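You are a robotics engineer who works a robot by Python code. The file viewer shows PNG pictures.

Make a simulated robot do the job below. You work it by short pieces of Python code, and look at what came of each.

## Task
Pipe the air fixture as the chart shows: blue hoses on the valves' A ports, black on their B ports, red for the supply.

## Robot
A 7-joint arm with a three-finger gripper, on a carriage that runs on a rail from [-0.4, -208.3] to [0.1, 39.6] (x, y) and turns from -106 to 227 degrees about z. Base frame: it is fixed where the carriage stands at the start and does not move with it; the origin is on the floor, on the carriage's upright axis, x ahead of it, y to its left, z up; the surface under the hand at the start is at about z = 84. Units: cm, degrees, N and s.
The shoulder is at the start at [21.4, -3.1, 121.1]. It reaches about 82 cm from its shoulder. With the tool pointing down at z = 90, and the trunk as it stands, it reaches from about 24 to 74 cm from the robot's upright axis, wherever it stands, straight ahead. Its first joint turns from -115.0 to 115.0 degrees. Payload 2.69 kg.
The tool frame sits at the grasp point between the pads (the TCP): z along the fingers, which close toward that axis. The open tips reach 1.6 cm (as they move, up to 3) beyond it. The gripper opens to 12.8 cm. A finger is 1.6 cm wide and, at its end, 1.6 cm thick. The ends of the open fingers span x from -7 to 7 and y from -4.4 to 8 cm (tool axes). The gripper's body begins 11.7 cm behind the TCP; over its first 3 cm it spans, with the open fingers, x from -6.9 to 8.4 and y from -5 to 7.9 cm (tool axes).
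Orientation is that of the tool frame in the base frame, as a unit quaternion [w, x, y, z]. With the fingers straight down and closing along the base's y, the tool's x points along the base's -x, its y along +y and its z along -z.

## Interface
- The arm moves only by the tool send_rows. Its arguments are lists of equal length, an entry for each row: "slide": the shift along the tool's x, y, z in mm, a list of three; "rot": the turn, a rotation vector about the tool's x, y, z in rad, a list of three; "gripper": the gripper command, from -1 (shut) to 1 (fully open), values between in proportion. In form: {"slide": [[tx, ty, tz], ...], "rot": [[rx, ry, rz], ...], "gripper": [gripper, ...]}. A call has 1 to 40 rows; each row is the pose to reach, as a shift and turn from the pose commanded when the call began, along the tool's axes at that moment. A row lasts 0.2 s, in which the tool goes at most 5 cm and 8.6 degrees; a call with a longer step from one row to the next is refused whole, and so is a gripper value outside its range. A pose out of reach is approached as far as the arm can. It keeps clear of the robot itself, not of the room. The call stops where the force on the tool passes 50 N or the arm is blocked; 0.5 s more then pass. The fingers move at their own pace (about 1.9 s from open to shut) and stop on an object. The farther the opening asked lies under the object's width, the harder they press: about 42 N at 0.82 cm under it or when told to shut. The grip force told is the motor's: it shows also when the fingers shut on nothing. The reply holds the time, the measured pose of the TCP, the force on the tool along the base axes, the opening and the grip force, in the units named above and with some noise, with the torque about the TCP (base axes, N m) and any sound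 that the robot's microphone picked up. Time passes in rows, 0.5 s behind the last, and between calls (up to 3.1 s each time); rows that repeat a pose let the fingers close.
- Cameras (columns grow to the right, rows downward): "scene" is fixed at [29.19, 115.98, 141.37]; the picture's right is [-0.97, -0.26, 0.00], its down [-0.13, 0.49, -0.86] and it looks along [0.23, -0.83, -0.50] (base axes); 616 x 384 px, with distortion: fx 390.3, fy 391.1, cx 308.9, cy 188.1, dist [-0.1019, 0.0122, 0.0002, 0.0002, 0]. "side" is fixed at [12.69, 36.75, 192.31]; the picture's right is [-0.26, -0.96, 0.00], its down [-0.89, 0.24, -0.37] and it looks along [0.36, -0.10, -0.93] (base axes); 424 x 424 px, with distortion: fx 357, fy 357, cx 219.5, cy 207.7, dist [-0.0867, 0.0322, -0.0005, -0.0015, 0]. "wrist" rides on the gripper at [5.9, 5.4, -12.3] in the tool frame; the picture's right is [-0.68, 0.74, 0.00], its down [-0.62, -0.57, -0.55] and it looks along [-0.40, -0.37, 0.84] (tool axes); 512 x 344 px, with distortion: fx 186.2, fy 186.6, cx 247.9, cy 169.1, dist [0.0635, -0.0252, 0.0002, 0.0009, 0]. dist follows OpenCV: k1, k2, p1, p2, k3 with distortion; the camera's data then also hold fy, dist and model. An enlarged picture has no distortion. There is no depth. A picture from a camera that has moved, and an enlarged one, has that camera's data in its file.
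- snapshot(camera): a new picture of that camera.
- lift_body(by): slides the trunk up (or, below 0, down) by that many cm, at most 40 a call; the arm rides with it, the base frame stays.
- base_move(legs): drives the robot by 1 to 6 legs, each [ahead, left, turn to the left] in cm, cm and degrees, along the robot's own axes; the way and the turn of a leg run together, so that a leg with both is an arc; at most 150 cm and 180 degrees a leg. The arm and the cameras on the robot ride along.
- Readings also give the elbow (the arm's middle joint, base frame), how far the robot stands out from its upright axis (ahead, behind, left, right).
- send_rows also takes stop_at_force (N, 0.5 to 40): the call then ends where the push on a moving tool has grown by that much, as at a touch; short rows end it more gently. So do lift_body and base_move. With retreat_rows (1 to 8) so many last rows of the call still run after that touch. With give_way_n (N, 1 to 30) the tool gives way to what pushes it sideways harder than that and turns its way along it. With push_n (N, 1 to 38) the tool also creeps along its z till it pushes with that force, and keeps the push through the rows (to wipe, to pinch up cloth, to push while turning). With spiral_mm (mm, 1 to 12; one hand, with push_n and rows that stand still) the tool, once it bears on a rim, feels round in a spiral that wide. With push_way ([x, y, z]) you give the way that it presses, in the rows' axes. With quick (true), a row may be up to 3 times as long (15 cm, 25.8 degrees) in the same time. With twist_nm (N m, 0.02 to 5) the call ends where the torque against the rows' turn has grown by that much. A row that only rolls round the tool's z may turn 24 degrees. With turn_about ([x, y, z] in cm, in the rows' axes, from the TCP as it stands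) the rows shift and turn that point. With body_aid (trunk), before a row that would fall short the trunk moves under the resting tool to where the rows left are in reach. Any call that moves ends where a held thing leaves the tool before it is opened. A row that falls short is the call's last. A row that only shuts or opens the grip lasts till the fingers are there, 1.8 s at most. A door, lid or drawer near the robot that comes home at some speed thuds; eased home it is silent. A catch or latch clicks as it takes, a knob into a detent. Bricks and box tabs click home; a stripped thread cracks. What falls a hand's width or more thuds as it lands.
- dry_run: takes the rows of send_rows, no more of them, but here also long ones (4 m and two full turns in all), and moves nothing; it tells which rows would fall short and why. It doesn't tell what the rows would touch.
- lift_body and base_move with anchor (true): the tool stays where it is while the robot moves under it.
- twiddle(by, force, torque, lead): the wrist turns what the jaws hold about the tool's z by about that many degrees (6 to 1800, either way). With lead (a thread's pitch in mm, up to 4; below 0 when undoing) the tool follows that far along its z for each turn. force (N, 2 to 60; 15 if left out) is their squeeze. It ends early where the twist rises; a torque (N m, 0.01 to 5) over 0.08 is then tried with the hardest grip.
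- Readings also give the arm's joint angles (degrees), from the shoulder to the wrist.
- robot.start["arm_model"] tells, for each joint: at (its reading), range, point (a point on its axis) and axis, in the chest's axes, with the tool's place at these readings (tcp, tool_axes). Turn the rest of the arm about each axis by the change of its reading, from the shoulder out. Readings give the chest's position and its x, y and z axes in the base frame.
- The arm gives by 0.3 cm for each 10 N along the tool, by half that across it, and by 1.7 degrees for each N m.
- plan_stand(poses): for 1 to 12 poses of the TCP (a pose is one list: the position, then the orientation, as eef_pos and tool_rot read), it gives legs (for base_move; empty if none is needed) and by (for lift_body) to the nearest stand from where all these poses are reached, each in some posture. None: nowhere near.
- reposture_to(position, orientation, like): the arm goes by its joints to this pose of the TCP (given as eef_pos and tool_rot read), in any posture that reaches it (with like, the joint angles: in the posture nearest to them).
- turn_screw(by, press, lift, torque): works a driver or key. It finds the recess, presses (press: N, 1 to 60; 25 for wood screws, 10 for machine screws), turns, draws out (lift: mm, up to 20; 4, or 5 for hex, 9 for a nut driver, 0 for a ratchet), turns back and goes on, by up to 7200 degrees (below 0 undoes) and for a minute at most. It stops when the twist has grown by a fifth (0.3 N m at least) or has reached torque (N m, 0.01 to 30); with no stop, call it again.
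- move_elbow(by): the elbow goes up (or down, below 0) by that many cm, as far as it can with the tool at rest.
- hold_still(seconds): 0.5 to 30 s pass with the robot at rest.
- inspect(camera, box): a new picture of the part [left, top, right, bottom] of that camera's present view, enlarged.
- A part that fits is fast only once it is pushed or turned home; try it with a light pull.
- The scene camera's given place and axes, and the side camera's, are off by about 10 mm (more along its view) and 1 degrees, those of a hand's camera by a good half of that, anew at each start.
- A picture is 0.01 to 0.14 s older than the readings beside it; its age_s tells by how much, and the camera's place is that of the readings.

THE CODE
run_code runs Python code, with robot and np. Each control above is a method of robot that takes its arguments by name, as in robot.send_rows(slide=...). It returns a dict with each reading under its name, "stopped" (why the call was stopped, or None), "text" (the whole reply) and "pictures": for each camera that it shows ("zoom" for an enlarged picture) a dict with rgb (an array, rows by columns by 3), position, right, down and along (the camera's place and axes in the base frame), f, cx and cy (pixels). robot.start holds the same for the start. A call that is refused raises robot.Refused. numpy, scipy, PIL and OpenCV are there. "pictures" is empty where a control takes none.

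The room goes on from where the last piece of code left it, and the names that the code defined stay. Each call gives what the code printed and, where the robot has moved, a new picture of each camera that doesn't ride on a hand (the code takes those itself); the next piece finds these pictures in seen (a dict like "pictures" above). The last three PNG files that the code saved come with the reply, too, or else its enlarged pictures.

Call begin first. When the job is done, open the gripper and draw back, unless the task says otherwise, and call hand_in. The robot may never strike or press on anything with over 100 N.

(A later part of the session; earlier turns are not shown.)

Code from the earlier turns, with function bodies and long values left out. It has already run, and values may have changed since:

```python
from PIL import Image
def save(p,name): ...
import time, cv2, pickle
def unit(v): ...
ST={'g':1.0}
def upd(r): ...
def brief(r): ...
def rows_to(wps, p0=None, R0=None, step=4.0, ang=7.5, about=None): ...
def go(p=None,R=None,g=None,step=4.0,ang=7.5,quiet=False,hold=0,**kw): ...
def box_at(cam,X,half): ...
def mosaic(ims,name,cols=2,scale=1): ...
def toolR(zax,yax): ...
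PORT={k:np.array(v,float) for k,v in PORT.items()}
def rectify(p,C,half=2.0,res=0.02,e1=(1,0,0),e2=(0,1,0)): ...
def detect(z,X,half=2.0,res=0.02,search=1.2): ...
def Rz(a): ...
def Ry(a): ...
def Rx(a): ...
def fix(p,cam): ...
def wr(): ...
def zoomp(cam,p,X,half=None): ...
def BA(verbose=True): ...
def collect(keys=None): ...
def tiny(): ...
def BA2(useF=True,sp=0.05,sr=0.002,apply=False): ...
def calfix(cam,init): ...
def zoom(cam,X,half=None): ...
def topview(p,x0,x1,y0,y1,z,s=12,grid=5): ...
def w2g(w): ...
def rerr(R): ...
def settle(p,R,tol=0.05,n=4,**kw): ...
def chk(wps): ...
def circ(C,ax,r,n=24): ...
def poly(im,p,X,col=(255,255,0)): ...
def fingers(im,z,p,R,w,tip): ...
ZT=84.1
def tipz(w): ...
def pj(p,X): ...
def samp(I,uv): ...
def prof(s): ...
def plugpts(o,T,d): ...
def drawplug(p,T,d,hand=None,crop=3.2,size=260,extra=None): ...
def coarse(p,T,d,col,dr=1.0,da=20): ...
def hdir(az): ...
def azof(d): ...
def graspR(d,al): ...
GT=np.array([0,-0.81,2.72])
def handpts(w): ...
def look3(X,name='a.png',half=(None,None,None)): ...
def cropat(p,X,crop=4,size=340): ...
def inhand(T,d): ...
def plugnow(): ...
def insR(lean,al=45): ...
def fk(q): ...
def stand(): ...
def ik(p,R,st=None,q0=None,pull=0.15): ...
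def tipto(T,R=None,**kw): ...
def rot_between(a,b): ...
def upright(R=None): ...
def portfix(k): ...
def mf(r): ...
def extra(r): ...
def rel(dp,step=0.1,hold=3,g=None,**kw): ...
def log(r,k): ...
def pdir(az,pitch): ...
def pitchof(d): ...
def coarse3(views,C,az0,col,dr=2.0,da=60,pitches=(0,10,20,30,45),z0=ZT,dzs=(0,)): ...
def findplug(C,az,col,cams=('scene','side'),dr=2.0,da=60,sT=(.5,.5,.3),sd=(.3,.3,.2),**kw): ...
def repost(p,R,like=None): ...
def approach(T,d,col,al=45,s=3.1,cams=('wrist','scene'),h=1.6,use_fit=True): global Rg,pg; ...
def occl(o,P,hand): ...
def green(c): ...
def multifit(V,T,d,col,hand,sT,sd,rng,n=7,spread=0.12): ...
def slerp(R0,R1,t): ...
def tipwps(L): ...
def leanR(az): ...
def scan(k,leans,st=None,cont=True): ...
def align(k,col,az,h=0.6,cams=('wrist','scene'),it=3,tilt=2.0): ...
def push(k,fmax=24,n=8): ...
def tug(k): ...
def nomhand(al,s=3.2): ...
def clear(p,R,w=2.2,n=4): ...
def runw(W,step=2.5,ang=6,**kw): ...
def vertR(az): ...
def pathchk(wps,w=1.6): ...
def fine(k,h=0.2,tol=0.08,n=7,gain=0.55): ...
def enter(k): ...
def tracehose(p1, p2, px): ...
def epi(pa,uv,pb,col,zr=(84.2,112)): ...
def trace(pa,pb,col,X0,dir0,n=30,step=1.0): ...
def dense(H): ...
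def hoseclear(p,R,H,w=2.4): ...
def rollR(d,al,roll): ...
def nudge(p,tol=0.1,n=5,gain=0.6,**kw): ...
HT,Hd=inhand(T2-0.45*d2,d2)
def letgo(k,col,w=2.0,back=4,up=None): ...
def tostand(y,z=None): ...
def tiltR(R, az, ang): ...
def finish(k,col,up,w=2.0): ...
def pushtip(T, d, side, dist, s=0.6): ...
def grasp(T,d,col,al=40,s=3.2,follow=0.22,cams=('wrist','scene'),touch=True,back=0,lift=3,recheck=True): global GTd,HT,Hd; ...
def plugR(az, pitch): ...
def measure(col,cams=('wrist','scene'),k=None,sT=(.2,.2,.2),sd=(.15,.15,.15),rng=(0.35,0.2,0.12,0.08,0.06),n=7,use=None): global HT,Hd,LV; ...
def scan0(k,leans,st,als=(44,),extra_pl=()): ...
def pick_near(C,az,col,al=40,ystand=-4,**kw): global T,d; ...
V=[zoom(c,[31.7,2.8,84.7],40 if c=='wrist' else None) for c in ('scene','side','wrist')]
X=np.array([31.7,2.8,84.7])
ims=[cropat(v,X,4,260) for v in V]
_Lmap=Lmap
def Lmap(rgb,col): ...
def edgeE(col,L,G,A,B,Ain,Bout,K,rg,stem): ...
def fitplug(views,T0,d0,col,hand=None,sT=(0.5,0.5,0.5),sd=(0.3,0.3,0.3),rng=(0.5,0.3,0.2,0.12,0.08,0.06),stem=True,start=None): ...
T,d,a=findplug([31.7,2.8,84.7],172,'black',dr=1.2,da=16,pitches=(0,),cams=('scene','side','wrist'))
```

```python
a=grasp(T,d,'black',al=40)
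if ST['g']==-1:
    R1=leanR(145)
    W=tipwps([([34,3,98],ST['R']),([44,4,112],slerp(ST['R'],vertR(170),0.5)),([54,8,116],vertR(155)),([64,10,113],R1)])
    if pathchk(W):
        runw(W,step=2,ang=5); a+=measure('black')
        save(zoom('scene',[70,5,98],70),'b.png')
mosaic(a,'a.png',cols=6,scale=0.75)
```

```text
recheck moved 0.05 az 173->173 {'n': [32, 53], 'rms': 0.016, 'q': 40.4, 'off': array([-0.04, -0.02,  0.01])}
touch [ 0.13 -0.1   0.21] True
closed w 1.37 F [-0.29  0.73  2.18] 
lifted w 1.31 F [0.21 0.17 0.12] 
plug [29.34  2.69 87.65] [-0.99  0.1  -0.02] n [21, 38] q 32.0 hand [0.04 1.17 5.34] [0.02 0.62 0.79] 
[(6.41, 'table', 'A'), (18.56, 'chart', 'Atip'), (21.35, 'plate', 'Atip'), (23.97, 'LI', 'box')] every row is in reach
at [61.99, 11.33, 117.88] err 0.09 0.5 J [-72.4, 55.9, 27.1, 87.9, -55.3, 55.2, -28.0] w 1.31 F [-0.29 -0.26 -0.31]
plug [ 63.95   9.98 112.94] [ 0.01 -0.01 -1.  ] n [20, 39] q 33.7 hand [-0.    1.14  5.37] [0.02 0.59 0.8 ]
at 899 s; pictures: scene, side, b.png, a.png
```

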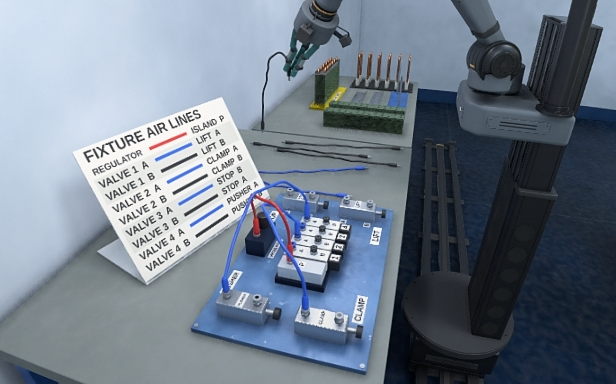

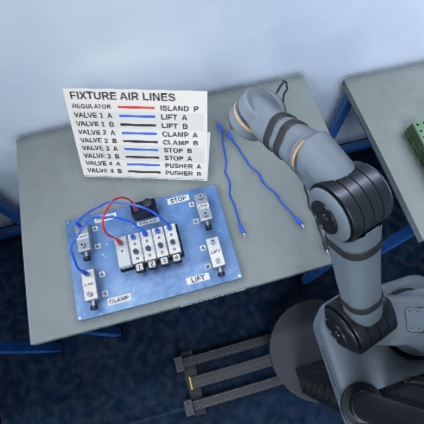

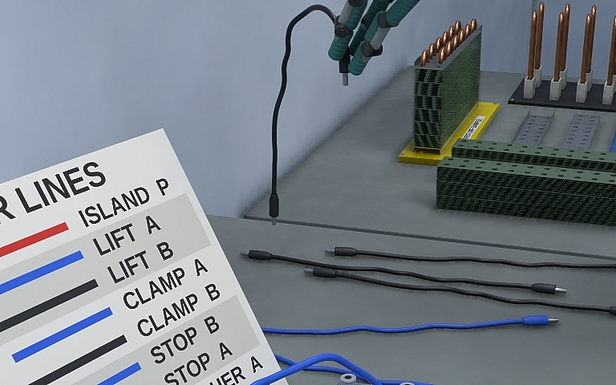

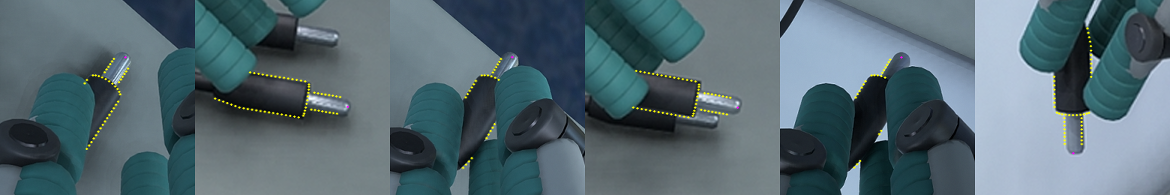

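```python
def lay(k,lean,az,out=21,h0=17.5,extra_cams=('wrist','scene'),col='black'):
    R1=leanR(lean); P=PORT[k]; u=hdir(az); z=P[2]
    L=[(np.r_[(P+out*u)[:2],ZT+h0+7],R1),(np.r_[(P+(out-3)*u)[:2],ZT+h0+4],R1),(np.r_[(P+11*u)[:2],ZT+h0-1],R1),(np.r_[(P+5*u)[:2],z+4],R1),(P+[0,0,2.4],R1)]
    W=tipwps(L)
    if not pathchk(W+tipwps([(P+[0,0,-1.4],R1)])): return None
    runw(W,step=1.2,ang=3)
    return align(k,col,lean,cams=extra_cams,it=2)
k='STA'; a=lay(k,145,-52,out=24)
if a: mosaic(a+[cropat(zoom('scene',[74,14,86],40),np.array([74,14,86.]),10,260)],'a.png',cols=3)
```

```text
[(1.0, 'STA', 'Ctip'), (1.72, 'ST', 'Ctip'), (2.77, 'STB', 'Ctip'), (8.22, 'chart', 'Atip')] every row is in reach
at [55.5, 33.08, 97.78] err 0.38 0.3 J [-83.5, 40.5, 61.2, 70.9, -64.3, 59.5, 6.1] w 1.31 F [ 0.01 -0.06 -0.18]
plug [-0.07 -0.09  0.68] [-0.04  0.04 -1.  ] n [24, 20] q 25.0 hand [0.1  1.12 5.31] [0.01 0.64 0.77]  portseen [-0.08  0.11 -0.13] s=0.69
plug [-0.01  0.08  0.55] [ 0.01  0.01 -1.  ] n [24, 15] q 22.8 hand [0.04 1.2  5.27] [0.01 0.63 0.77]  portseen [-0.03  0.03 -0.05] s=0.68
lean 145 alpha 39 [(0.96, 'STA', 'Ctip'), (1.59, 'ST', 'Ctip'), (2.75, 'STB', 'Ctip'), (4.87, '4Aplug', 'box')] F [ 0.15 -0.03 -0.21]
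at 925 s; pictures: scene, side, a.png
```

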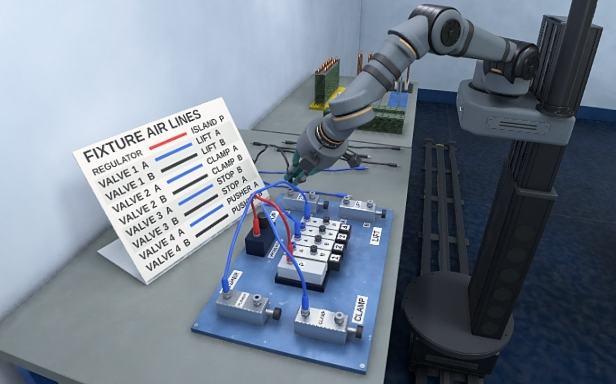

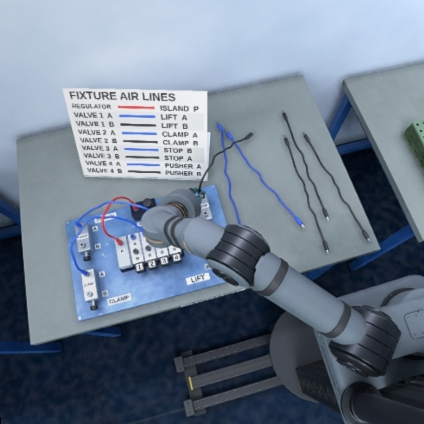

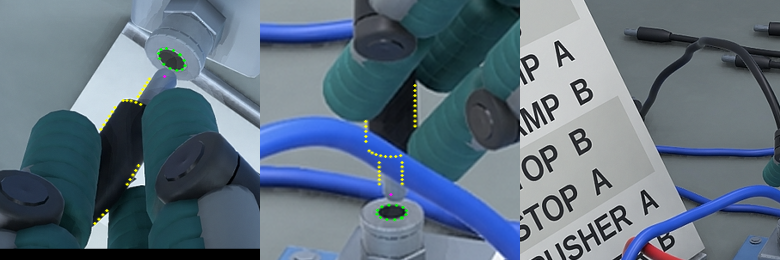

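```python
if finish(k,'black',[-4,-3,12]):
    r=go([44,30,116],vertR(170),g=w2g(2.35),quiet=True)
    T,d,a=findplug([44.7,21.5,84.7],184,'blue',dr=1.4,da=16,pitches=(0,),cams=('scene','side','wrist'))
    mosaic(a,'a.png',cols=3,scale=0.75)
```

```text
fine 3 [-0.01  0.07  0.19] [ 0.21  0.25 -0.17]
tip [-0.1  -0.   -0.02] F [0.6 0.1 0.8] T [ 0.04 -0.01  0.01] w 1.31 stopped in row 7: the force on the tool changed by as much as was asked; the commanded pose now lies on the row's line, as far along as the tool got
NOT ENTERED
at 934 s; pictures: scene, side
```

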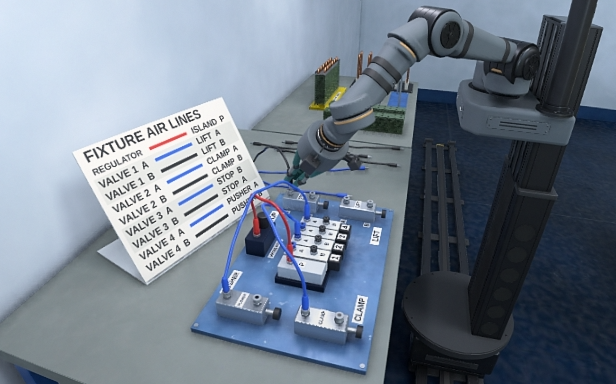

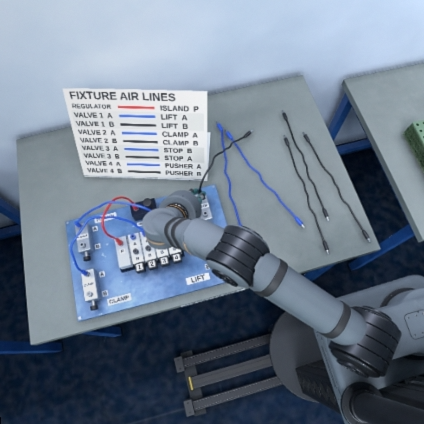

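```python
a=measure('black',('wrist','scene'),k,sT=(.15,.15,.15),sd=(.08,.08,.08),rng=(0.25,0.15,0.1,0.06),n=7)
X=PORT[k]+[0,0,0.4]
mosaic(a+[cropat(v,X,1.4,260) for v in LV],'a.png',cols=4)
```

```text
plug [-0.07  0.01 -0.12] [-0.02  0.02 -1.  ] n [24, 23] q 25.0 hand [0.01 1.24 5.36] [0.02 0.66 0.75]  portseen [-0.05 -0.03 -0.06] s=0.41
at 937 s; pictures: a.png
```

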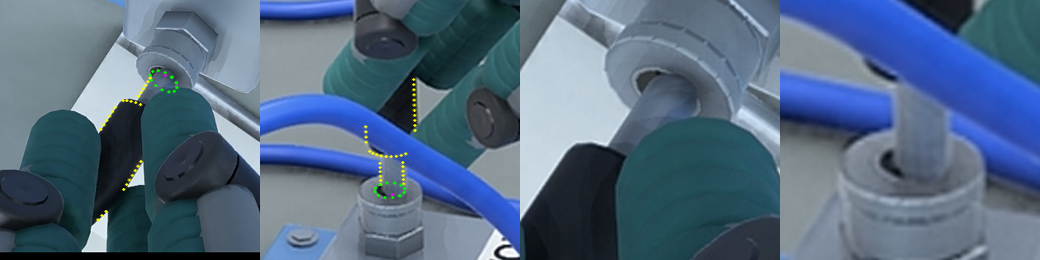

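```python
v=LV[0]; print([ (pj(v,np.array([PORT[k]+e]))-pj(v,np.array([PORT[k]])))[0].round(1) for e in np.eye(3)*0.1])
HT=HT+ST['R'].T@np.array([-0.09,0.04,0])
r=rel([0,0,0.3]); log(r,k)
def enter(k):
    fine(k,h=0.15,tol=0.06)
    for i in range(6):
        e=plugnow()[0]-PORT[k]
        if e[2]<-0.3: return True
        c=np.where(abs(e[:2])>0.04,-e[:2]*0.5,0) if e[2]>-0.1 else np.zeros(2)
        r=rel([c[0],c[1],-0.22],step=0.08,hold=2,stop_at_force=5); log(r,k)
        if r['stopped'] or mf(r)[2]>6: break
    return (plugnow()[0]-PORT[k])[2]<-0.3
ok=finish(k,'black',[-4,-3,12]); print(ok); tiny()
```

```text
[array([-0.4,  2.8]), array([4.4, 2. ]), array([-2.2,  3.6])]
tip [-0.1   0.11  0.11] F [-0.2  0.4 -0.3] T [ 0.    0.01 -0.01] w 1.3 
fine 2 [-0.01 -0.03  0.19] [0.58 0.42 0.03]
tip [-0.03 -0.1   0.03] F [ 0.1 -0.  -0.1] T [0.02 0.05 0.  ] w 1.32 
tip [-0.   -0.03 -0.15] F [-0.2 -0.1  0.1] T [0.01 0.01 0.01] w 1.32 
tip [ 0.01  0.07 -0.36] F [ 0.6 -2.1  1.1] T [-0.1  -0.02 -0.02] w 1.32 
tip [ 0.05  0.06 -0.49] F [ 0.7 -1.8  4.2] T [-0.14 -0.11 -0.02] w 1.32 
tip [ 0.01 -0.03 -0.93] F [ 0.6 -1.2  5.4] T [-0.1  -0.1  -0.02] w 1.32 
tip [ 0.07  0.07 -0.96] F [ 0.8 -1.5  8.6] T [-0.23 -0.2   0.01] w 1.32 
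tip [ 0.11  0.07 -0.94] F [-0.4 -1.2 12.4] T [-0.21 -0.23 -0.01] w 1.32 
tip [-0.01 -0.08 -1.17] F [-0.2 -2.4 15.7] T [-0.31 -0.33 -0.05] w 1.32 
tip [-0.08  0.   -1.43] F [-0.3 -1.7 14.1] T [-0.28 -0.24 -0.02] w 1.32 heard: snap
tip [-0.04  0.05 -1.42] F [-0.4 -1.  -5.7] T [ 0.01  0.12 -0.02] w 1.28 
holds
open F [-0.17  0.47 -0.12] back F [ 0.14 -0.09  0.28] 
up F [-0.11 -0.28  0.28] 
True
at 972 s; pictures: scene, side, t.png
```

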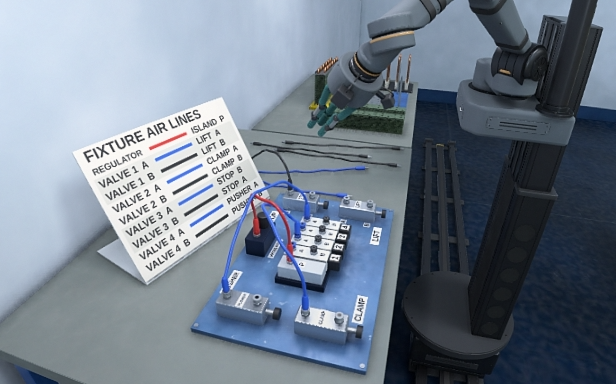

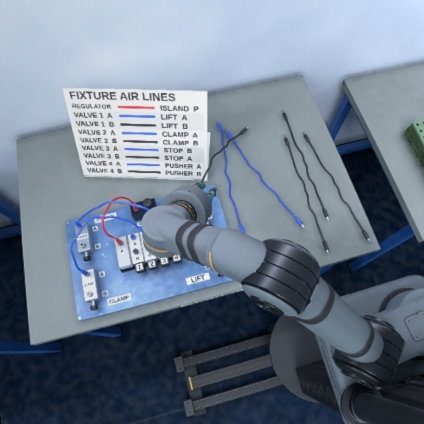

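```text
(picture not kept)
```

```python
r=go([44,30,116],vertR(170),g=w2g(2.35),quiet=True)
T,d,a=findplug([44.7,21.5,84.7],184,'blue',dr=1.4,da=16,pitches=(0,),cams=('scene','wrist'))
Rg=graspR(d,48); pg=T-3.2*d-Rg@GT
W=[(pg+[-2,-2,16],slerp(ST['R'],Rg,0.8)),(pg+[-1,0,7],Rg)]
if pathchk(W+[(pg,Rg)],2.35):
    runw(W,step=3); a+=grasp(T,d,'blue',al=48)
mosaic(a,'a.png',cols=6,scale=0.75)
if ST['g']==-1:
    W=tipwps([([37,19,94],ST['R']),([35,16,104],slerp(ST['R'],vertR(175),0.3)),([38,16,116],vertR(160)),([48,14,115],leanR(135))])
    if pathchk(W): runw(W,step=1.5,ang=4); measure('blue')
```

```text
found [42.18 21.21 84.71] az -174.6 pitch -0.1 score 0.83 {'n': [57, 69], 'rms': 0.013, 'q': 73.9, 'off': array([0., 0., 0.])}
[(1.33, 'plate', 'A'), (1.99, 'table', 'A'), (3.74, 'chart', 'body'), (4.59, 'STAplug', 'body')] every row is in reach
at [45.66, 21.61, 94.29] err 0.08 0.3 J [-36.1, 13.6, 74.7, 52.7, -26.4, 113.9, -114.2] w 2.4 F [-0.09 -0.28  0.01]
recheck moved 0.07 az -175->-174 {'n': [51, 51], 'rms': 0.015, 'q': 56.8, 'off': array([-0.03, -0.03,  0.  ])}
touch [-0.16 -0.04  0.21] True
closed w 1.41 F [-0.48 -0.16  1.12] 
lifted w 1.29 F [ 0.07 -0.12 -0.17] 
plug [42.11 21.15 87.88] [-1.   -0.09 -0.01] n [15, 52] q 45.4 hand [-0.14  1.65  4.72] [-0.02  0.74  0.68] 
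[(4.17, 'plate', 'Atip'), (6.43, 'table', 'A'), (6.5, 'STAplug', 'body'), (7.5, 'LI', 'Atip')] every row is in reach
at [46.51, 15.6, 119.56] err 0.29 0.4 J [-82.5, 43.7, 12.6, 113.8, -75.9, 72.9, 3.6] w 1.29 F [-0.25 -0.14  0.06]
plug [ 48.2   13.97 115.09] [-0.03  0.02 -1.  ] n [22, 39] q 34.7 hand [-0.07  1.68  4.77] [-0.01  0.76  0.65]
at 1005 s; pictures: scene, side, a.png
```

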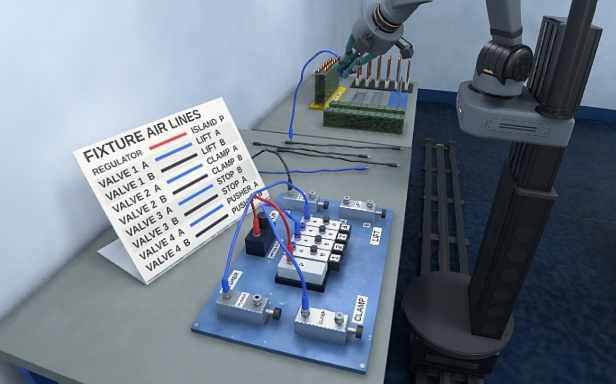

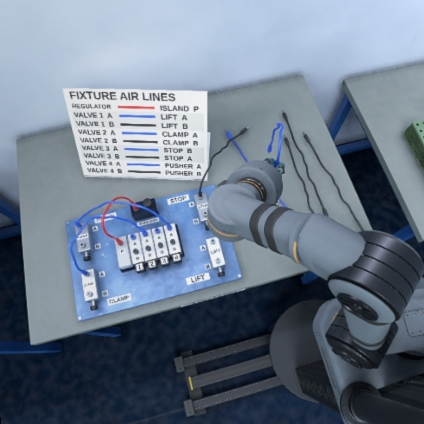

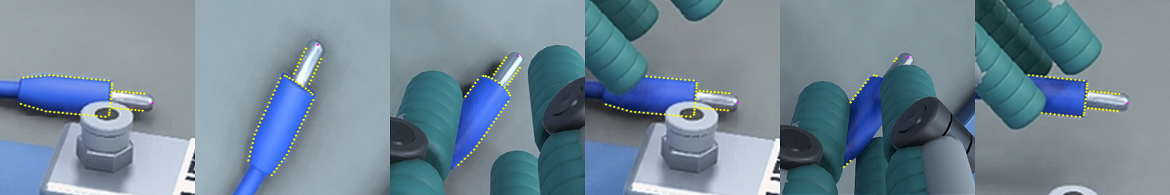

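```python
k='STB'; a=lay(k,138,-60,out=22,col='blue')
if a: mosaic(a,'a.png',cols=3)
```

```text
[(0.54, 'STB', 'Ctip'), (1.17, 'ST', 'Ctip'), (1.47, 'STr', 'Ctip'), (3.97, 'STAplug', 'Atip')] every row is in reach
at [49.16, 33.06, 97.25] err 0.19 0.4 J [-81.7, 26.0, 63.3, 80.2, -78.5, 72.8, 27.2] w 1.29 F [-0.1  -0.11 -0.16]
plug [-0.06 -0.06  0.61] [-0.02  0.01 -1.  ] n [13, 25] q 24.4 hand [-0.25  1.68  4.73] [-0.    0.77  0.63]  portseen [-0.06 -0.02 -0.1 ] s=0.82
lean 138 alpha 51 [(0.48, 'STB', 'Ctip'), (1.2, 'ST', 'Ctip'), (1.5, 'STr', 'Ctip'), (4.1, 'STAplug', 'Atip')] F [ 0.01 -0.04  0.16]
at 1024 s; pictures: scene, side, a.png
```

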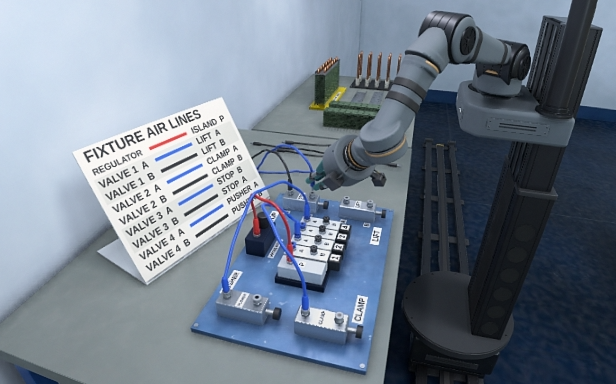

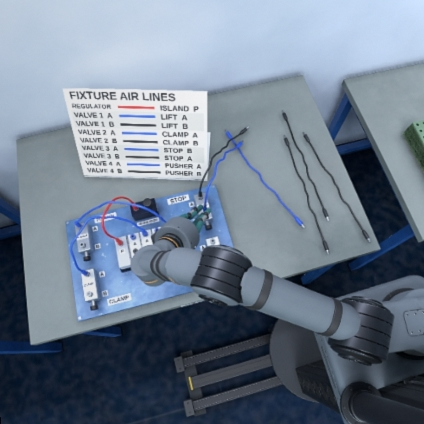

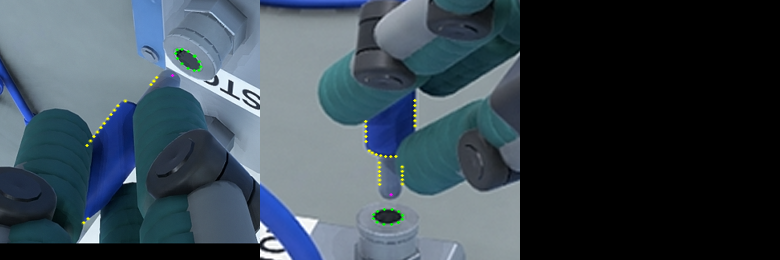

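```python
ok=finish(k,'blue',[-4,-1,13]); print(ok)
if ok:
    r=go([40,44,118],vertR(140),g=w2g(2.4),quiet=True); tostand(25,123); r=go([40,60,120],vertR(90),quiet=True)
    z=zoom('side',[70,14,85],45); Image.fromarray(topview(z,52,88,-2,32,84.7,s=16,grid=2)).save('a.png')
```

```text
fine 6 [-0.05  0.01  0.14] [-0.3   0.39 -0.21]
tip [0.   0.03 0.04] F [-0.1  0.1  0.2] T [0.02 0.01 0.02] w 1.29 
tip [-0.08  0.02 -0.14] F [2.1 0.6 0.4] T [0.01 0.   0.04] w 1.29 stopped in row 4: the force on the tool changed by as much as was asked; the commanded pose now lies on the row's line, as far along as the tool got
NOT ENTERED
False
at 1038 s; pictures: scene, side
```

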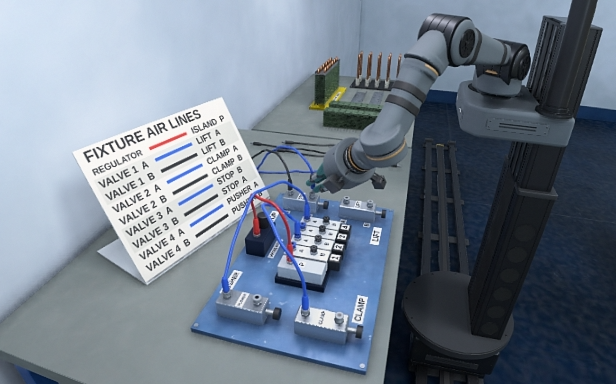

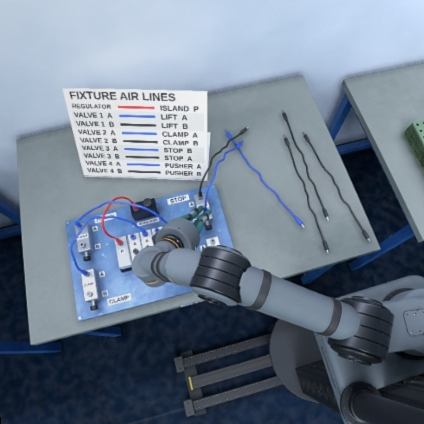

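```python
def enter(k,start=True):
    if start: fine(k,h=0.15,tol=0.06)
    stops=0
    for i in range(9):
        e=plugnow()[0]-PORT[k]; F=mf(ST['r'])[:2]
        if e[2]<-0.33: return True
        if np.linalg.norm(F)>1.2: c=unit(F)*0.07
        elif e[2]>-0.05: c=np.where(abs(e[:2])>0.04,-e[:2]*0.5,0)
        else: c=np.zeros(2)
        r=rel([c[0],c[1],-0.2],step=0.08,hold=3,stop_at_force=6); log(r,k)
        if r['stopped']:
            stops+=1; r=upd(robot.hold_still(seconds=0.5))
        if stops>=2 or mf(r)[2]>7: break
    return (plugnow()[0]-PORT[k])[2]<-0.33
def finish(k,col,up,w=2.0,start=True):
    if not enter(k,start): print('NOT ENTERED'); return False
    if not push(k): print('NO SNAP'); return False
    if not tug(k): return False
    letgo(k,col,w=w,up=up); return True
def log(r,k): print('tip',plugnow()[0]-PORT[k],'F',mf(r).round(1),'w',r['width'],extra(r)[:40])
ok=finish(k,'blue',[-4,-1,13],start=False); print(ok)
if ok:
    r=go([40,44,118],vertR(140),g=w2g(2.4),quiet=True); tostand(25,123); r=go([40,60,120],vertR(90),quiet=True)
    z=zoom('side',[70,14,85],45); Image.fromarray(topview(z,52,88,-2,32,84.7,s=16,grid=2)).save('a.png')
```

```text
tip [ 0.16  0.11 -0.39] F [0.1 0.6 0.8] w 1.29 
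tip [ 0.07  0.06 -0.57] F [0.4 1.4 4.3] w 1.29 
tip [ 0.06  0.16 -0.78] F [1.  1.6 3.3] w 1.29 
tip [ 0.05  0.03 -0.97] F [1.6 1.3 7.8] w 1.29 
tip [ 0.12  0.13 -1.  ] F [ 1.8  0.9 12.2] w 1.29 
tip [ 0.15  0.1  -1.43] F [ 1.8  0.7 12.5] w 1.37 heard: snap
tip [ 0.12  0.1  -1.43] F [ 2.2  0.8 -5.1] w 1.31 
holds
open F [ 0.01 -0.13  0.  ] back F [-0.1  -0.18 -0.09] 
up F [ 0.09 -0.02  0.38] 
True
stand (24.73, 0.3, 122.31) [ 39.66  73.53 118.26]
at 1070 s; pictures: scene, side, a.png
```

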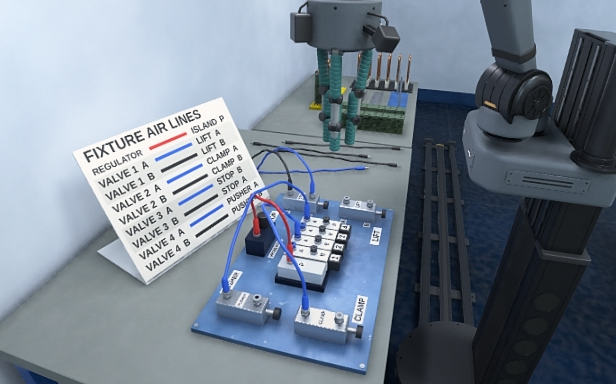

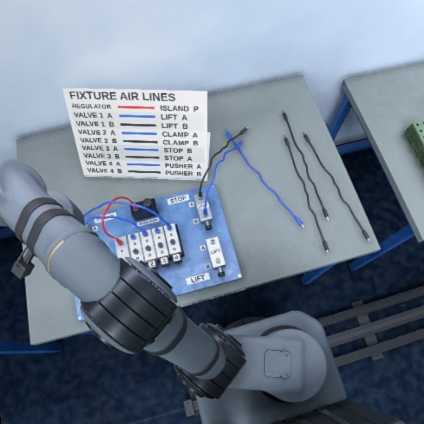

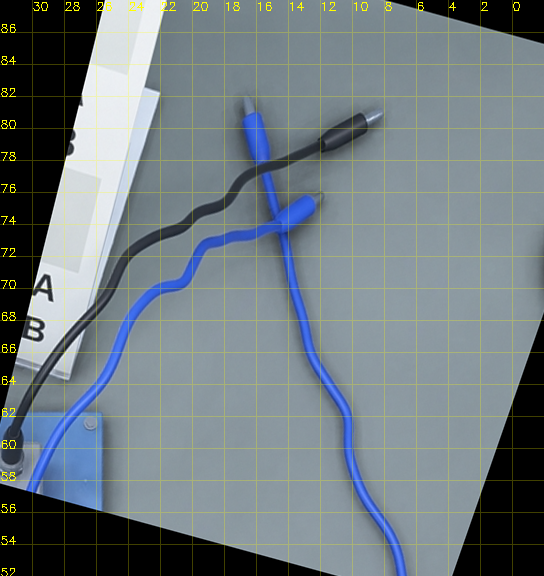

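```python
r=go([42,40,120],vertR(170),quiet=True)
pick_near([42.3,3.3,84.7],205,'blue',al=42,ystand=-6,fcams=('scene','wrist'))
if ST['g']==-1:
    W=tipwps([([33,0,90],ST['R']),([28,2,98],ST['R']),([33,8,110],slerp(ST['R'],vertR(185),0.6)),([40,12,117],vertR(150)),([46,12,114],leanR(122))])
    if pathchk(W): runw(W,step=1.5,ang=4); measure('blue')
```

```text
stand (-6.6, 0.1, 122.47) [ 42.33   8.59 119.94]
found [40.03  2.21 84.73] az -158.9 pitch 0.5 score 0.90 {'n': [60, 69], 'rms': 0.013, 'q': 76.2, 'off': array([0., 0., 0.])}
[(1.72, 'table', 'A'), (9.05, 'chart', 'body'), (15.57, 'plate', 'box'), (18.34, 'STBplug', 'box')] every row is in reach
at [44.39, 3.88, 92.06] err 0.13 0.2 J [-25.3, 11.0, 71.8, 72.8, -35.6, 99.4, -124.6] w 2.44 F [ 0.12 -0.01  0.  ]
recheck moved 0.09 az -159->-158 {'n': [41, 54], 'rms': 0.015, 'q': 51.8, 'off': array([ 0.1 ,  0.01, -0.06])}
touch [ 0.2  -0.08  0.21] True
closed w 1.41 F [ 0.65 -0.09  1.8 ] 
lifted w 1.34 F [-0.15  0.18  0.11] 
plug [40.16  2.08 87.62] [-0.93 -0.36 -0.02] n [21, 45] q 38.5 hand [-0.14  1.45  5.21] [-0.02  0.67  0.74] 
[(5.46, 'table', 'A'), (11.42, 'chart', 'body'), (18.05, 'plate', 'body'), (26.16, 'LIB', 'A')] every row is in reach
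at [44.69, 14.03, 118.96] err 0.13 0.5 J [-70.1, 27.6, 13.9, 108.6, -68.6, 86.8, 2.6] w 1.34 F [-0.19  0.37 -0.09]
plug [ 45.81  12.04 114.24] [-0.05  0.02 -1.  ] n [28, 30] q 34.2 hand [0.03 1.45 5.04] [0.01 0.7  0.72]
at 1110 s; pictures: scene, side, a.png
```

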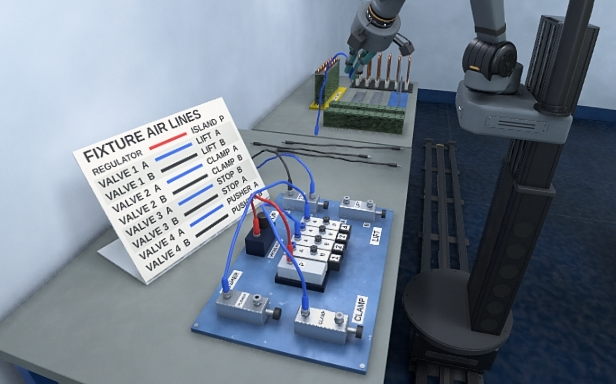

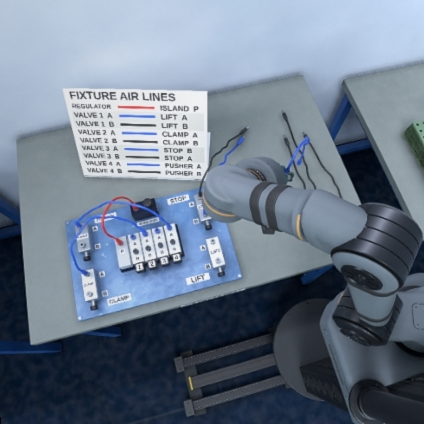

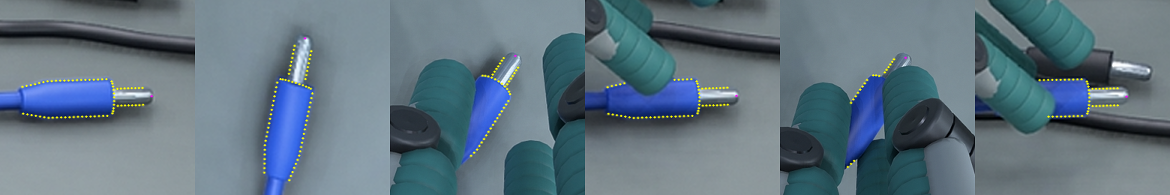

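```python
k='LIA'; a=lay(k,124,-60,out=19,col='blue')
if a:
    mosaic(a,'a.png',cols=3)
    if ST and np.hypot(*(plugnow()[0]-PORT[k])[:2])<0.3: ok=finish(k,'blue',[-2,0,13]); print(ok)
```

```text
[(0.74, 'LIA', 'Ctip'), (1.4, 'LI', 'Ctip'), (3.56, 'LIB', 'Ctip'), (6.04, 'STBplug', 'Atip')] every row is in reach
at [40.76, 33.54, 97.32] err 0.16 0.1 J [-77.5, 14.1, 63.3, 74.0, -64.8, 86.6, 27.2] w 1.34 F [ 0.   -0.11 -0.57]
plug [-0.04 -0.1   0.46] [-0.01  0.02 -1.  ] n [13, 22] q 23.8 hand [-0.17  1.47  4.87] [0.   0.71 0.71]  portseen [ 0.01  0.04 -0.02] s=0.75
lean 124 alpha 45 [(0.55, 'LIA', 'Ctip'), (1.31, 'LI', 'Ctip'), (3.32, 'LIB', 'Ctip'), (4.31, 'STr', 'Atip')] F [-0.09  0.05 -0.36]
fine 6 [ 0.03 -0.07  0.2 ] [ 0.21 -0.13 -0.25]
tip [-0.03  0.15 -0.07] F [0.3 0.1 0.2] w 1.34 
tip [ 0.07  0.19 -0.41] F [1.8 0.9 3. ] w 1.34 
tip [ 0.08  0.18 -0.28] F [3.  2.1 4.5] w 1.34 
tip [ 0.16  0.15 -0.66] F [2.1 0.5 5.4] w 1.34 
tip [ 0.04  0.09 -0.77] F [ 2.   0.7 10. ] w 1.34 
tip [-0.08  0.08 -0.92] F [ 2.6  0.4 12.6] w 1.34 
tip [ 0.04  0.17 -1.16] F [ 1.2  0.2 11.4] w 1.34 heard: snap
tip [ 0.09  0.06 -1.21] F [ 1.2  0.7 18.4] w 1.35 
tip [ 0.01  0.1  -1.37] F [ 1.6  0.5 -7.2] w 1.32 
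holds
open F [ 0.19 -0.31 -0.1 ] back F [ 0.19  0.25 -0.12] 
up F [-0.16  0.2   0.3 ] 
True
at 1167 s; pictures: scene, side, a.png
```

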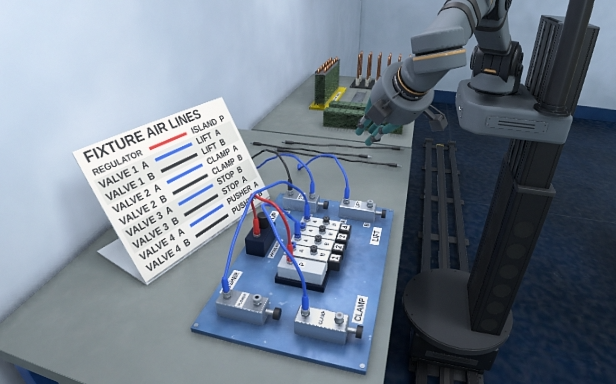

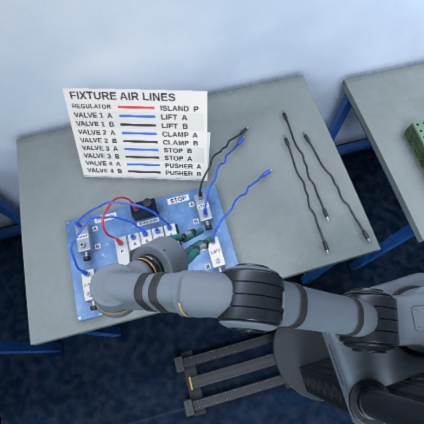

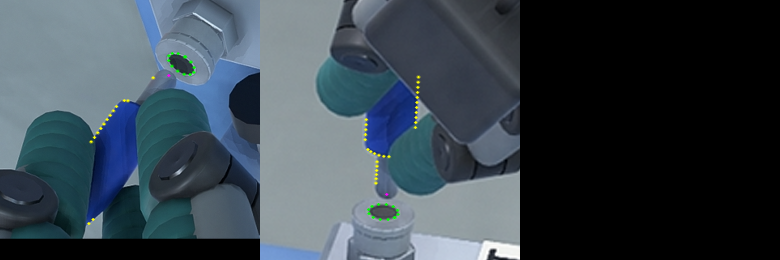

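```python
r=go([42,30,120],vertR(124),g=w2g(2.4),quiet=True); r=go([44,10,120],vertR(20),quiet=True)
tostand(12,123)
z=zoom('side',[72,12,85],45); Image.fromarray(topview(z,52,88,-2,32,84.7,s=12,grid=2)).save('b.png')
repost([58,6,118],vertR(-30),ik([58,6,118],vertR(-30),q0=[0,0,10,100,-20,70,120])[0])
r=go([66,4,104],toolR(pdir(-20,70),hdir(-30)),quiet=True)
T,d,a=findplug([74.8,13.5,84.7],-50,'blue',dr=1.6,da=32,pitches=(0,10,20),cams=('side','wrist')); mosaic(a,'a.png',cols=3)
for al in (44,50,56):
    R=graspR(d,al); p=T-3.2*d-R@GT; print(al,clear(p,R,2.4,3),clear(p+[0,0,8],R,2.4,1),*ik(p,R))
```

```text
stand (12.74, -0.1, 122.33) [ 44.15  29.3  119.95]
pos [ 58.02   6.08 118.02] F [ 0.2 -0.3 -0.2] T [ 0.01 -0.03  0.02] w 2.45 gf 0.1 stop None J [  2.2   6.7  20.4  83.2 -27.1  91.3  84. ]
found [77.8  10.7  85.06] az -50.6 pitch -5.7 score 0.96 {'n': [33, 69], 'rms': 0.027, 'q': 54.4, 'off': array([0., 0., 0.])}
44 [(0.37, 'chart', 'cam'), (1.42, 'table', 'A'), (4.59, 'STAplug', 'body')] [(0.62, 'chart', 'cam')] [-29.6   14.24  80.79  72.15 103.77 -53.32  68.68] 4.7448605452815684e-14
50 [(0.52, 'chart', 'body'), (1.8, 'table', 'A'), (7.13, 'STAplug', 'body')] [(0.56, 'chart', 'cam')] [-26.68  12.93  77.38  72.97 108.94 -47.06  58.94] 4.806357249987212e-14
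56 [(0.25, 'chart', 'body'), (2.17, 'table', 'A'), (9.61, 'plate', 'body')] [(0.76, 'chart', 'cam')] [-22.62  10.29  74.83  72.33 117.8  -42.3   46.62] 5.942009902340775e-14
at 1178 s; pictures: scene, side, b.png, a.png
```

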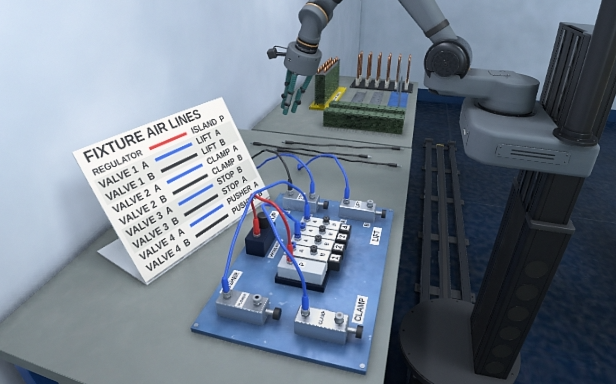

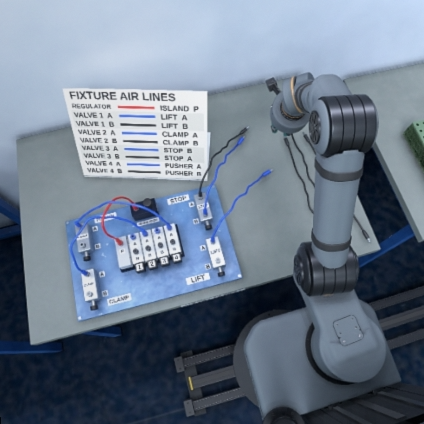

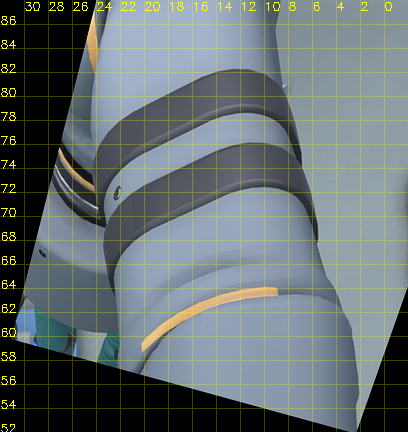

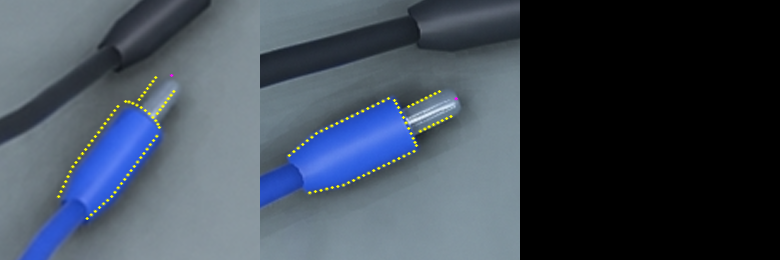

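```python
r=go([70,8,98],vertR(-80),g=w2g(6),quiet=False)
z=zoom('wrist',[76,12,85],75); z2=zoom('side',[76,12,85])
mosaic([topview(z,68,85,4,21,84.7,s=24,grid=1),topview(z2,68,85,4,21,84.7,s=24,grid=1)],'a.png')
T,d,a=findplug([76,12.6,84.7],-50,'blue',dr=1.2,da=16,pitches=(0,10),cams=('wrist',),sT=(.5,.5,.03),sd=(.3,.3,.04))
```

```text
pos [70.23  8.07 97.75] F [-0.5  0.8 -0.3] T [-0.01  0.    0.  ] w 6.02 gf 0.0 stop None J [ -4.4  10.7  59.9  58.8 -20.2  71.9 143.7]
   | joints allow a turn about the tool's z of: [30.0, -320.0]
found [77.81 10.47 84.7 ] az -49.7 pitch -0.0 score 0.96 {'n': [62], 'rms': 0.012, 'q': 37.3, 'off': array([0., 0., 0.])}
at 1181 s; pictures: scene, side, a.png
```

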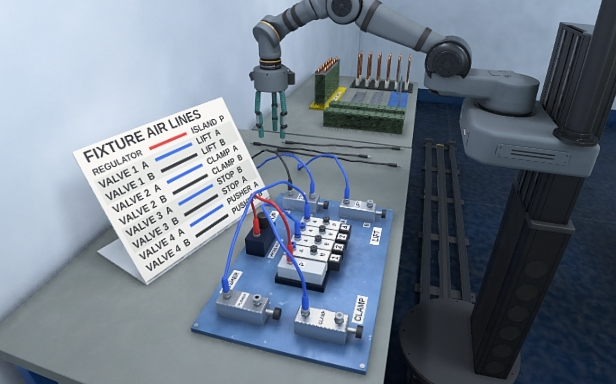

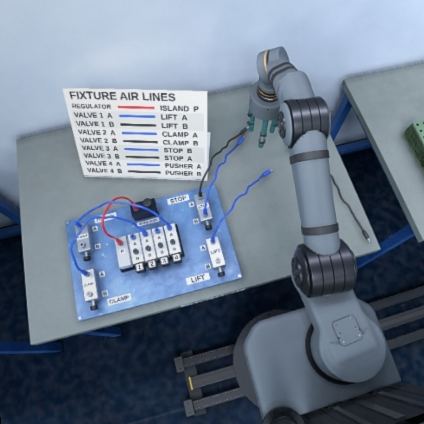

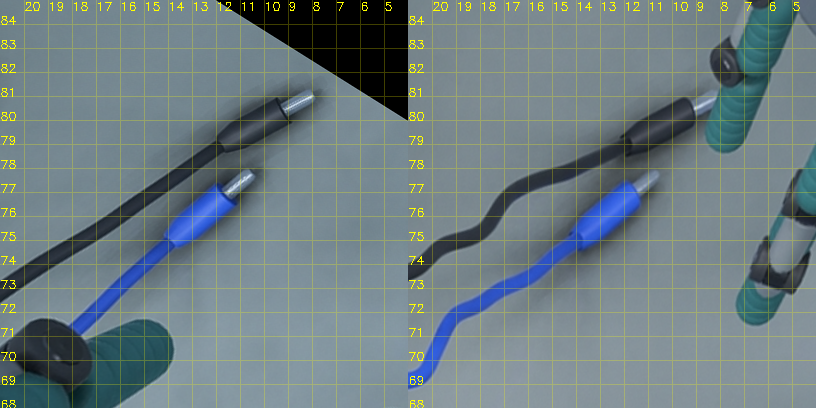

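```python
R=vertR(-80); f0=np.array([75.45,15.3,0]); p0=f0-3.8*hdir(40); p0[2]=ZT+tipz(6)+0.3; p1=p0+5.5*hdir(-135)
if pathchk([(p0+[0,0,4],R),(p0,R),(p1,R)],6):
    runw([(p0+[0,0,4],R)],step=1.5); print(nudge(p0+[0,0,3])); print(nudge(p0,stop_at_force=3))
    r=rel(p1-p0,step=0.5,stop_at_force=5); print(mf(r),extra(r)); r=upd(robot.hold_still(seconds=2))
    r=rel(hdir(45)*1.0,step=0.3); r=rel([0,0,4],step=1); r=go([68,6,98],R,hold=3,quiet=True)
    z=zoom('wrist',[74,11,85],75); z2=zoom('side',[74,11,85])
    mosaic([topview(z,66,83,3,20,84.7,s=24,grid=1),topview(z2,66,83,3,20,84.7,s=24,grid=1)],'a.png')
```

```text
[(3.3, 'table', 'C'), (6.47, 'chart', 'body'), (11.79, 'plate', 'A')] every row is in reach
at [72.65, 12.58, 91.46] err 0.31 0.3 J [-4.8, 5.9, 74.9, 41.3, -20.9, 75.4, 147.4] w 6.02 F [-0.11 -0.28 -0.08]
[ 0.01  0.   -0.02]
stopped [-0.21  0.53  1.07]
[0.01 0.08 0.23]
[0.28 0.72 0.83]
at 1204 s; pictures: scene, side, a.png
```

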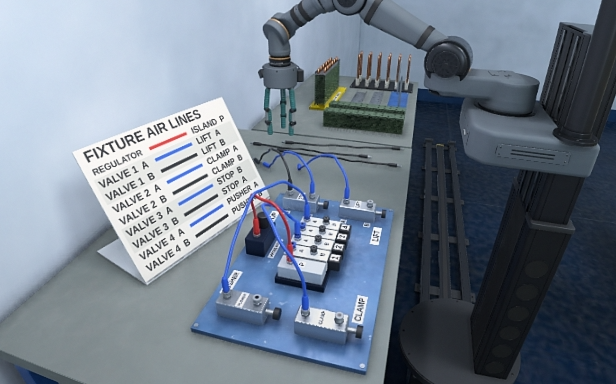

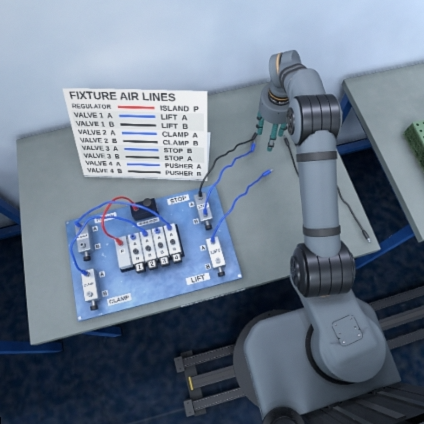

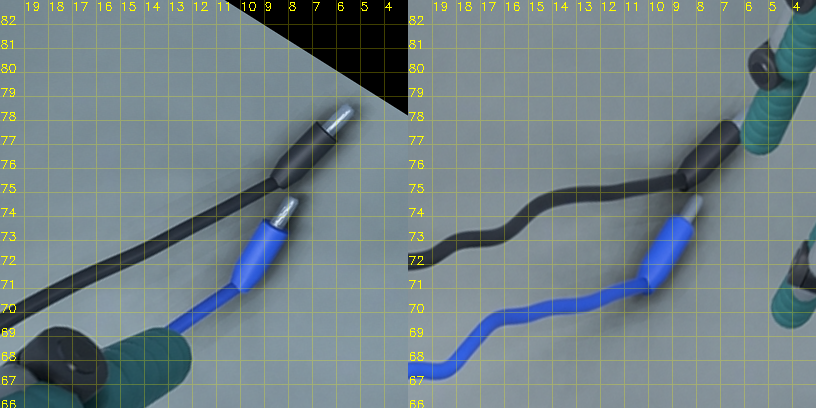

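```python
T,d,a=findplug([72.8,9.1,84.7],-32,'blue',dr=1.0,da=16,pitches=(0,10),cams=('wrist',),sT=(.5,.5,.03),sd=(.3,.3,.04))
Rg=graspR(d,45); pg=T-3.2*d-Rg@GT; print(clear(pg,Rg,2.4,3),ik(pg,Rg))
ST['g']=w2g(2.35)
W=[(np.array([70,6,103.]),vertR(-45)),(pg+[1,-1,12],Rg),(pg+[0,0,6],Rg)]
if pathchk(W+[(pg,Rg)],2.4) and clear(pg,Rg,2.4,3)[0][0]>1.2:
    runw(W,step=2.5); a+=grasp(T,d,'blue',al=45)
mosaic(a,'a.png',cols=5,scale=0.8)
```

```text
found [74.74  7.84 84.45] az -29.2 pitch 10.0 score 0.95 {'n': [65], 'rms': 0.012, 'q': 41.2, 'off': array([0., 0., 0.])}
[(2.68, 'table', 'A'), (5.49, 'chart', 'cam'), (12.48, 'plate', 'body')] (array([-26.99,  29.72,  63.89,  99.82,  50.39, -24.91,  76.43]), 2.54476205451224e-12)
[(2.68, 'table', 'A'), (5.49, 'chart', 'cam'), (12.48, 'plate', 'body'), (17.48, 'STAplug', 'body')] every row is in reach
at [71.02, 9.72, 93.6] err 0.24 0.4 J [-60.0, 71.0, 61.5, 81.3, -74.8, 12.3, 173.6] w 2.45 F [ 0.06 -0.04  0.01]
recheck moved 0.31 az -29->-32 {'n': [47, 46], 'rms': 0.019, 'q': 42.9, 'off': array([-0.04, -0.11,  0.04])}
touch [-0.01  0.04  0.02] True
closed w 1.45 F [-0.23 -0.45  0.87] 
lifted w 1.45 F [ 0.   -0.24 -0.15] 
plug [75.09  8.02 87.64] [ 0.88 -0.48  0.  ] n [26, 13] q 24.4 hand [0.17 1.65 4.83] [0.06 0.73 0.68]
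at 1223 s; pictures: scene, side, a.png
```

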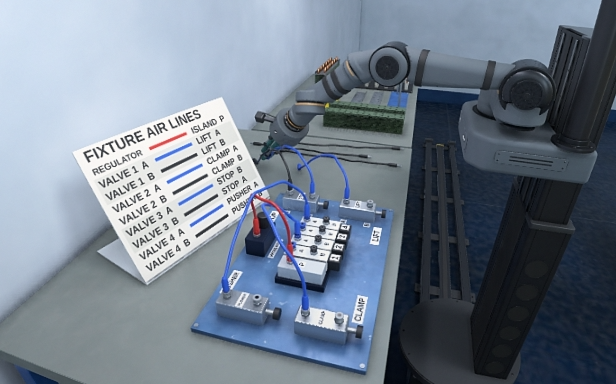

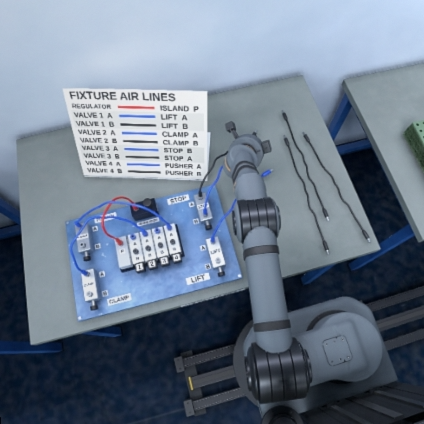

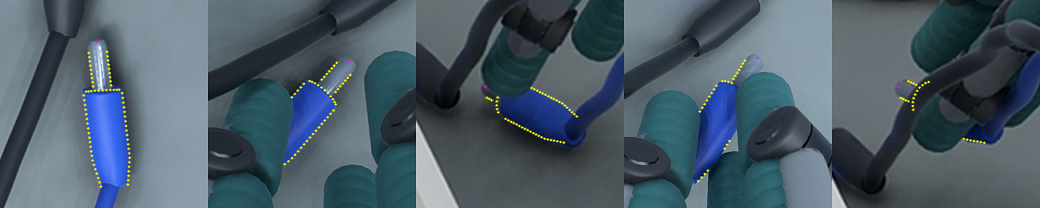

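```python
W=tipwps([([73,10,98],plugR(-28,0)),([67,19,111],plugR(-25,0)),([69,32,115],plugR(10,5)),([60,44,116],plugR(60,15)),([50,47,115],plugR(115,45)),([46,47,108],plugR(160,78)),([46.5,46.8,99],plugR(178,90)),(PORT['3A']+[-0.5,0,4],plugR(178,90))])
if pathchk(W+tipwps([(PORT['3A']+[0,0,-1.4],plugR(178,90))])):
    runw(W[:5],step=2,ang=5)
    r=upd(robot.base_move(legs=[[0,-10,0]],anchor=True)); print(stand(),r['stopped'])
    runw(W[5:],step=1.5,ang=4)
    a=measure('blue',('wrist','scene','side'),n=12,sd=(.2,.2,.2)); mosaic(a,'a.png',cols=3); save(zoom('scene',[50,42,98],55),'b.png')
```

```text
[(0.58, '3A', 'Ctip'), (0.85, '3B', 'Ctip'), (0.89, '4Aplug', 'Btip'), (1.0, '2Aplug', 'Atip')] would fall short: row 24, 25, 26, 27, 28 (row 24: the arm would meet the robot's body; short by 0.9 cm and 177.0 degrees; another posture of the arm reaches the last pose; with body_aid the robot looks for a place from which the rows are in reach)
at 1225 s; pictures: scene, side
```

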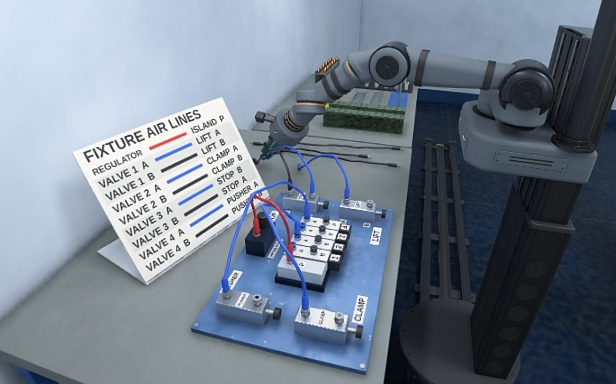

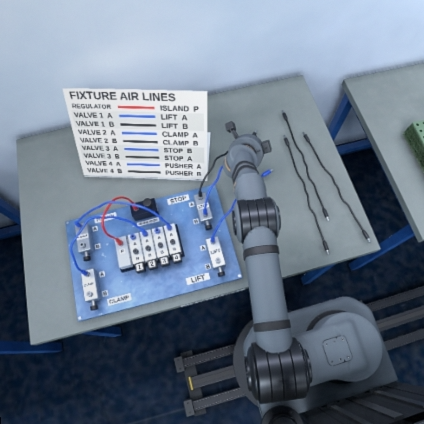

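```python
if pathchk(W[:4]):
    runw(W[:4],step=2,ang=5)
    r=upd(robot.base_move(legs=[[0,-12,0]],anchor=True)); print(stand(),r['stopped'],r['joint angles'])
    if pathchk(W[4:]+tipwps([(PORT['3A']+[0,0,-1.4],plugR(178,90))])):
        runw(W[4:],step=1.5,ang=4)
        a=measure('blue',('wrist','scene','side'),n=12,sd=(.2,.2,.2)); mosaic(a,'a.png',cols=3); save(zoom('scene',[50,42,98],55),'b.png')
```

```text
[(4.88, 'chart', 'cam'), (6.6, 'table', 'A'), (12.58, 'STAplug', 'body'), (22.57, '4Aplug', 'Btip')] every row is in reach
at [58.01, 40.87, 119.66] err 0.2 0.1 J [-69.2, 64.9, 25.1, 79.0, 6.1, 69.9, 8.5] w 1.38 F [ 0.05 -0.01 -0.05]
(0.27, 0.1, 121.82) None [-72.4, 51.9, 33.0, 65.0, -0.7, 69.6, 28.2]
[(0.58, '3A', 'Ctip'), (0.85, '3B', 'Ctip'), (0.89, '4Aplug', 'Btip'), (1.0, '2Aplug', 'Atip')] would fall short: row 9 (row 9: the arm is stretched; short by 1.0 cm and 7.0 degrees; another posture of the arm reaches the last pose; with body_aid the robot looks for a place from which the rows are in reach)
at 1243 s; pictures: scene, side
```

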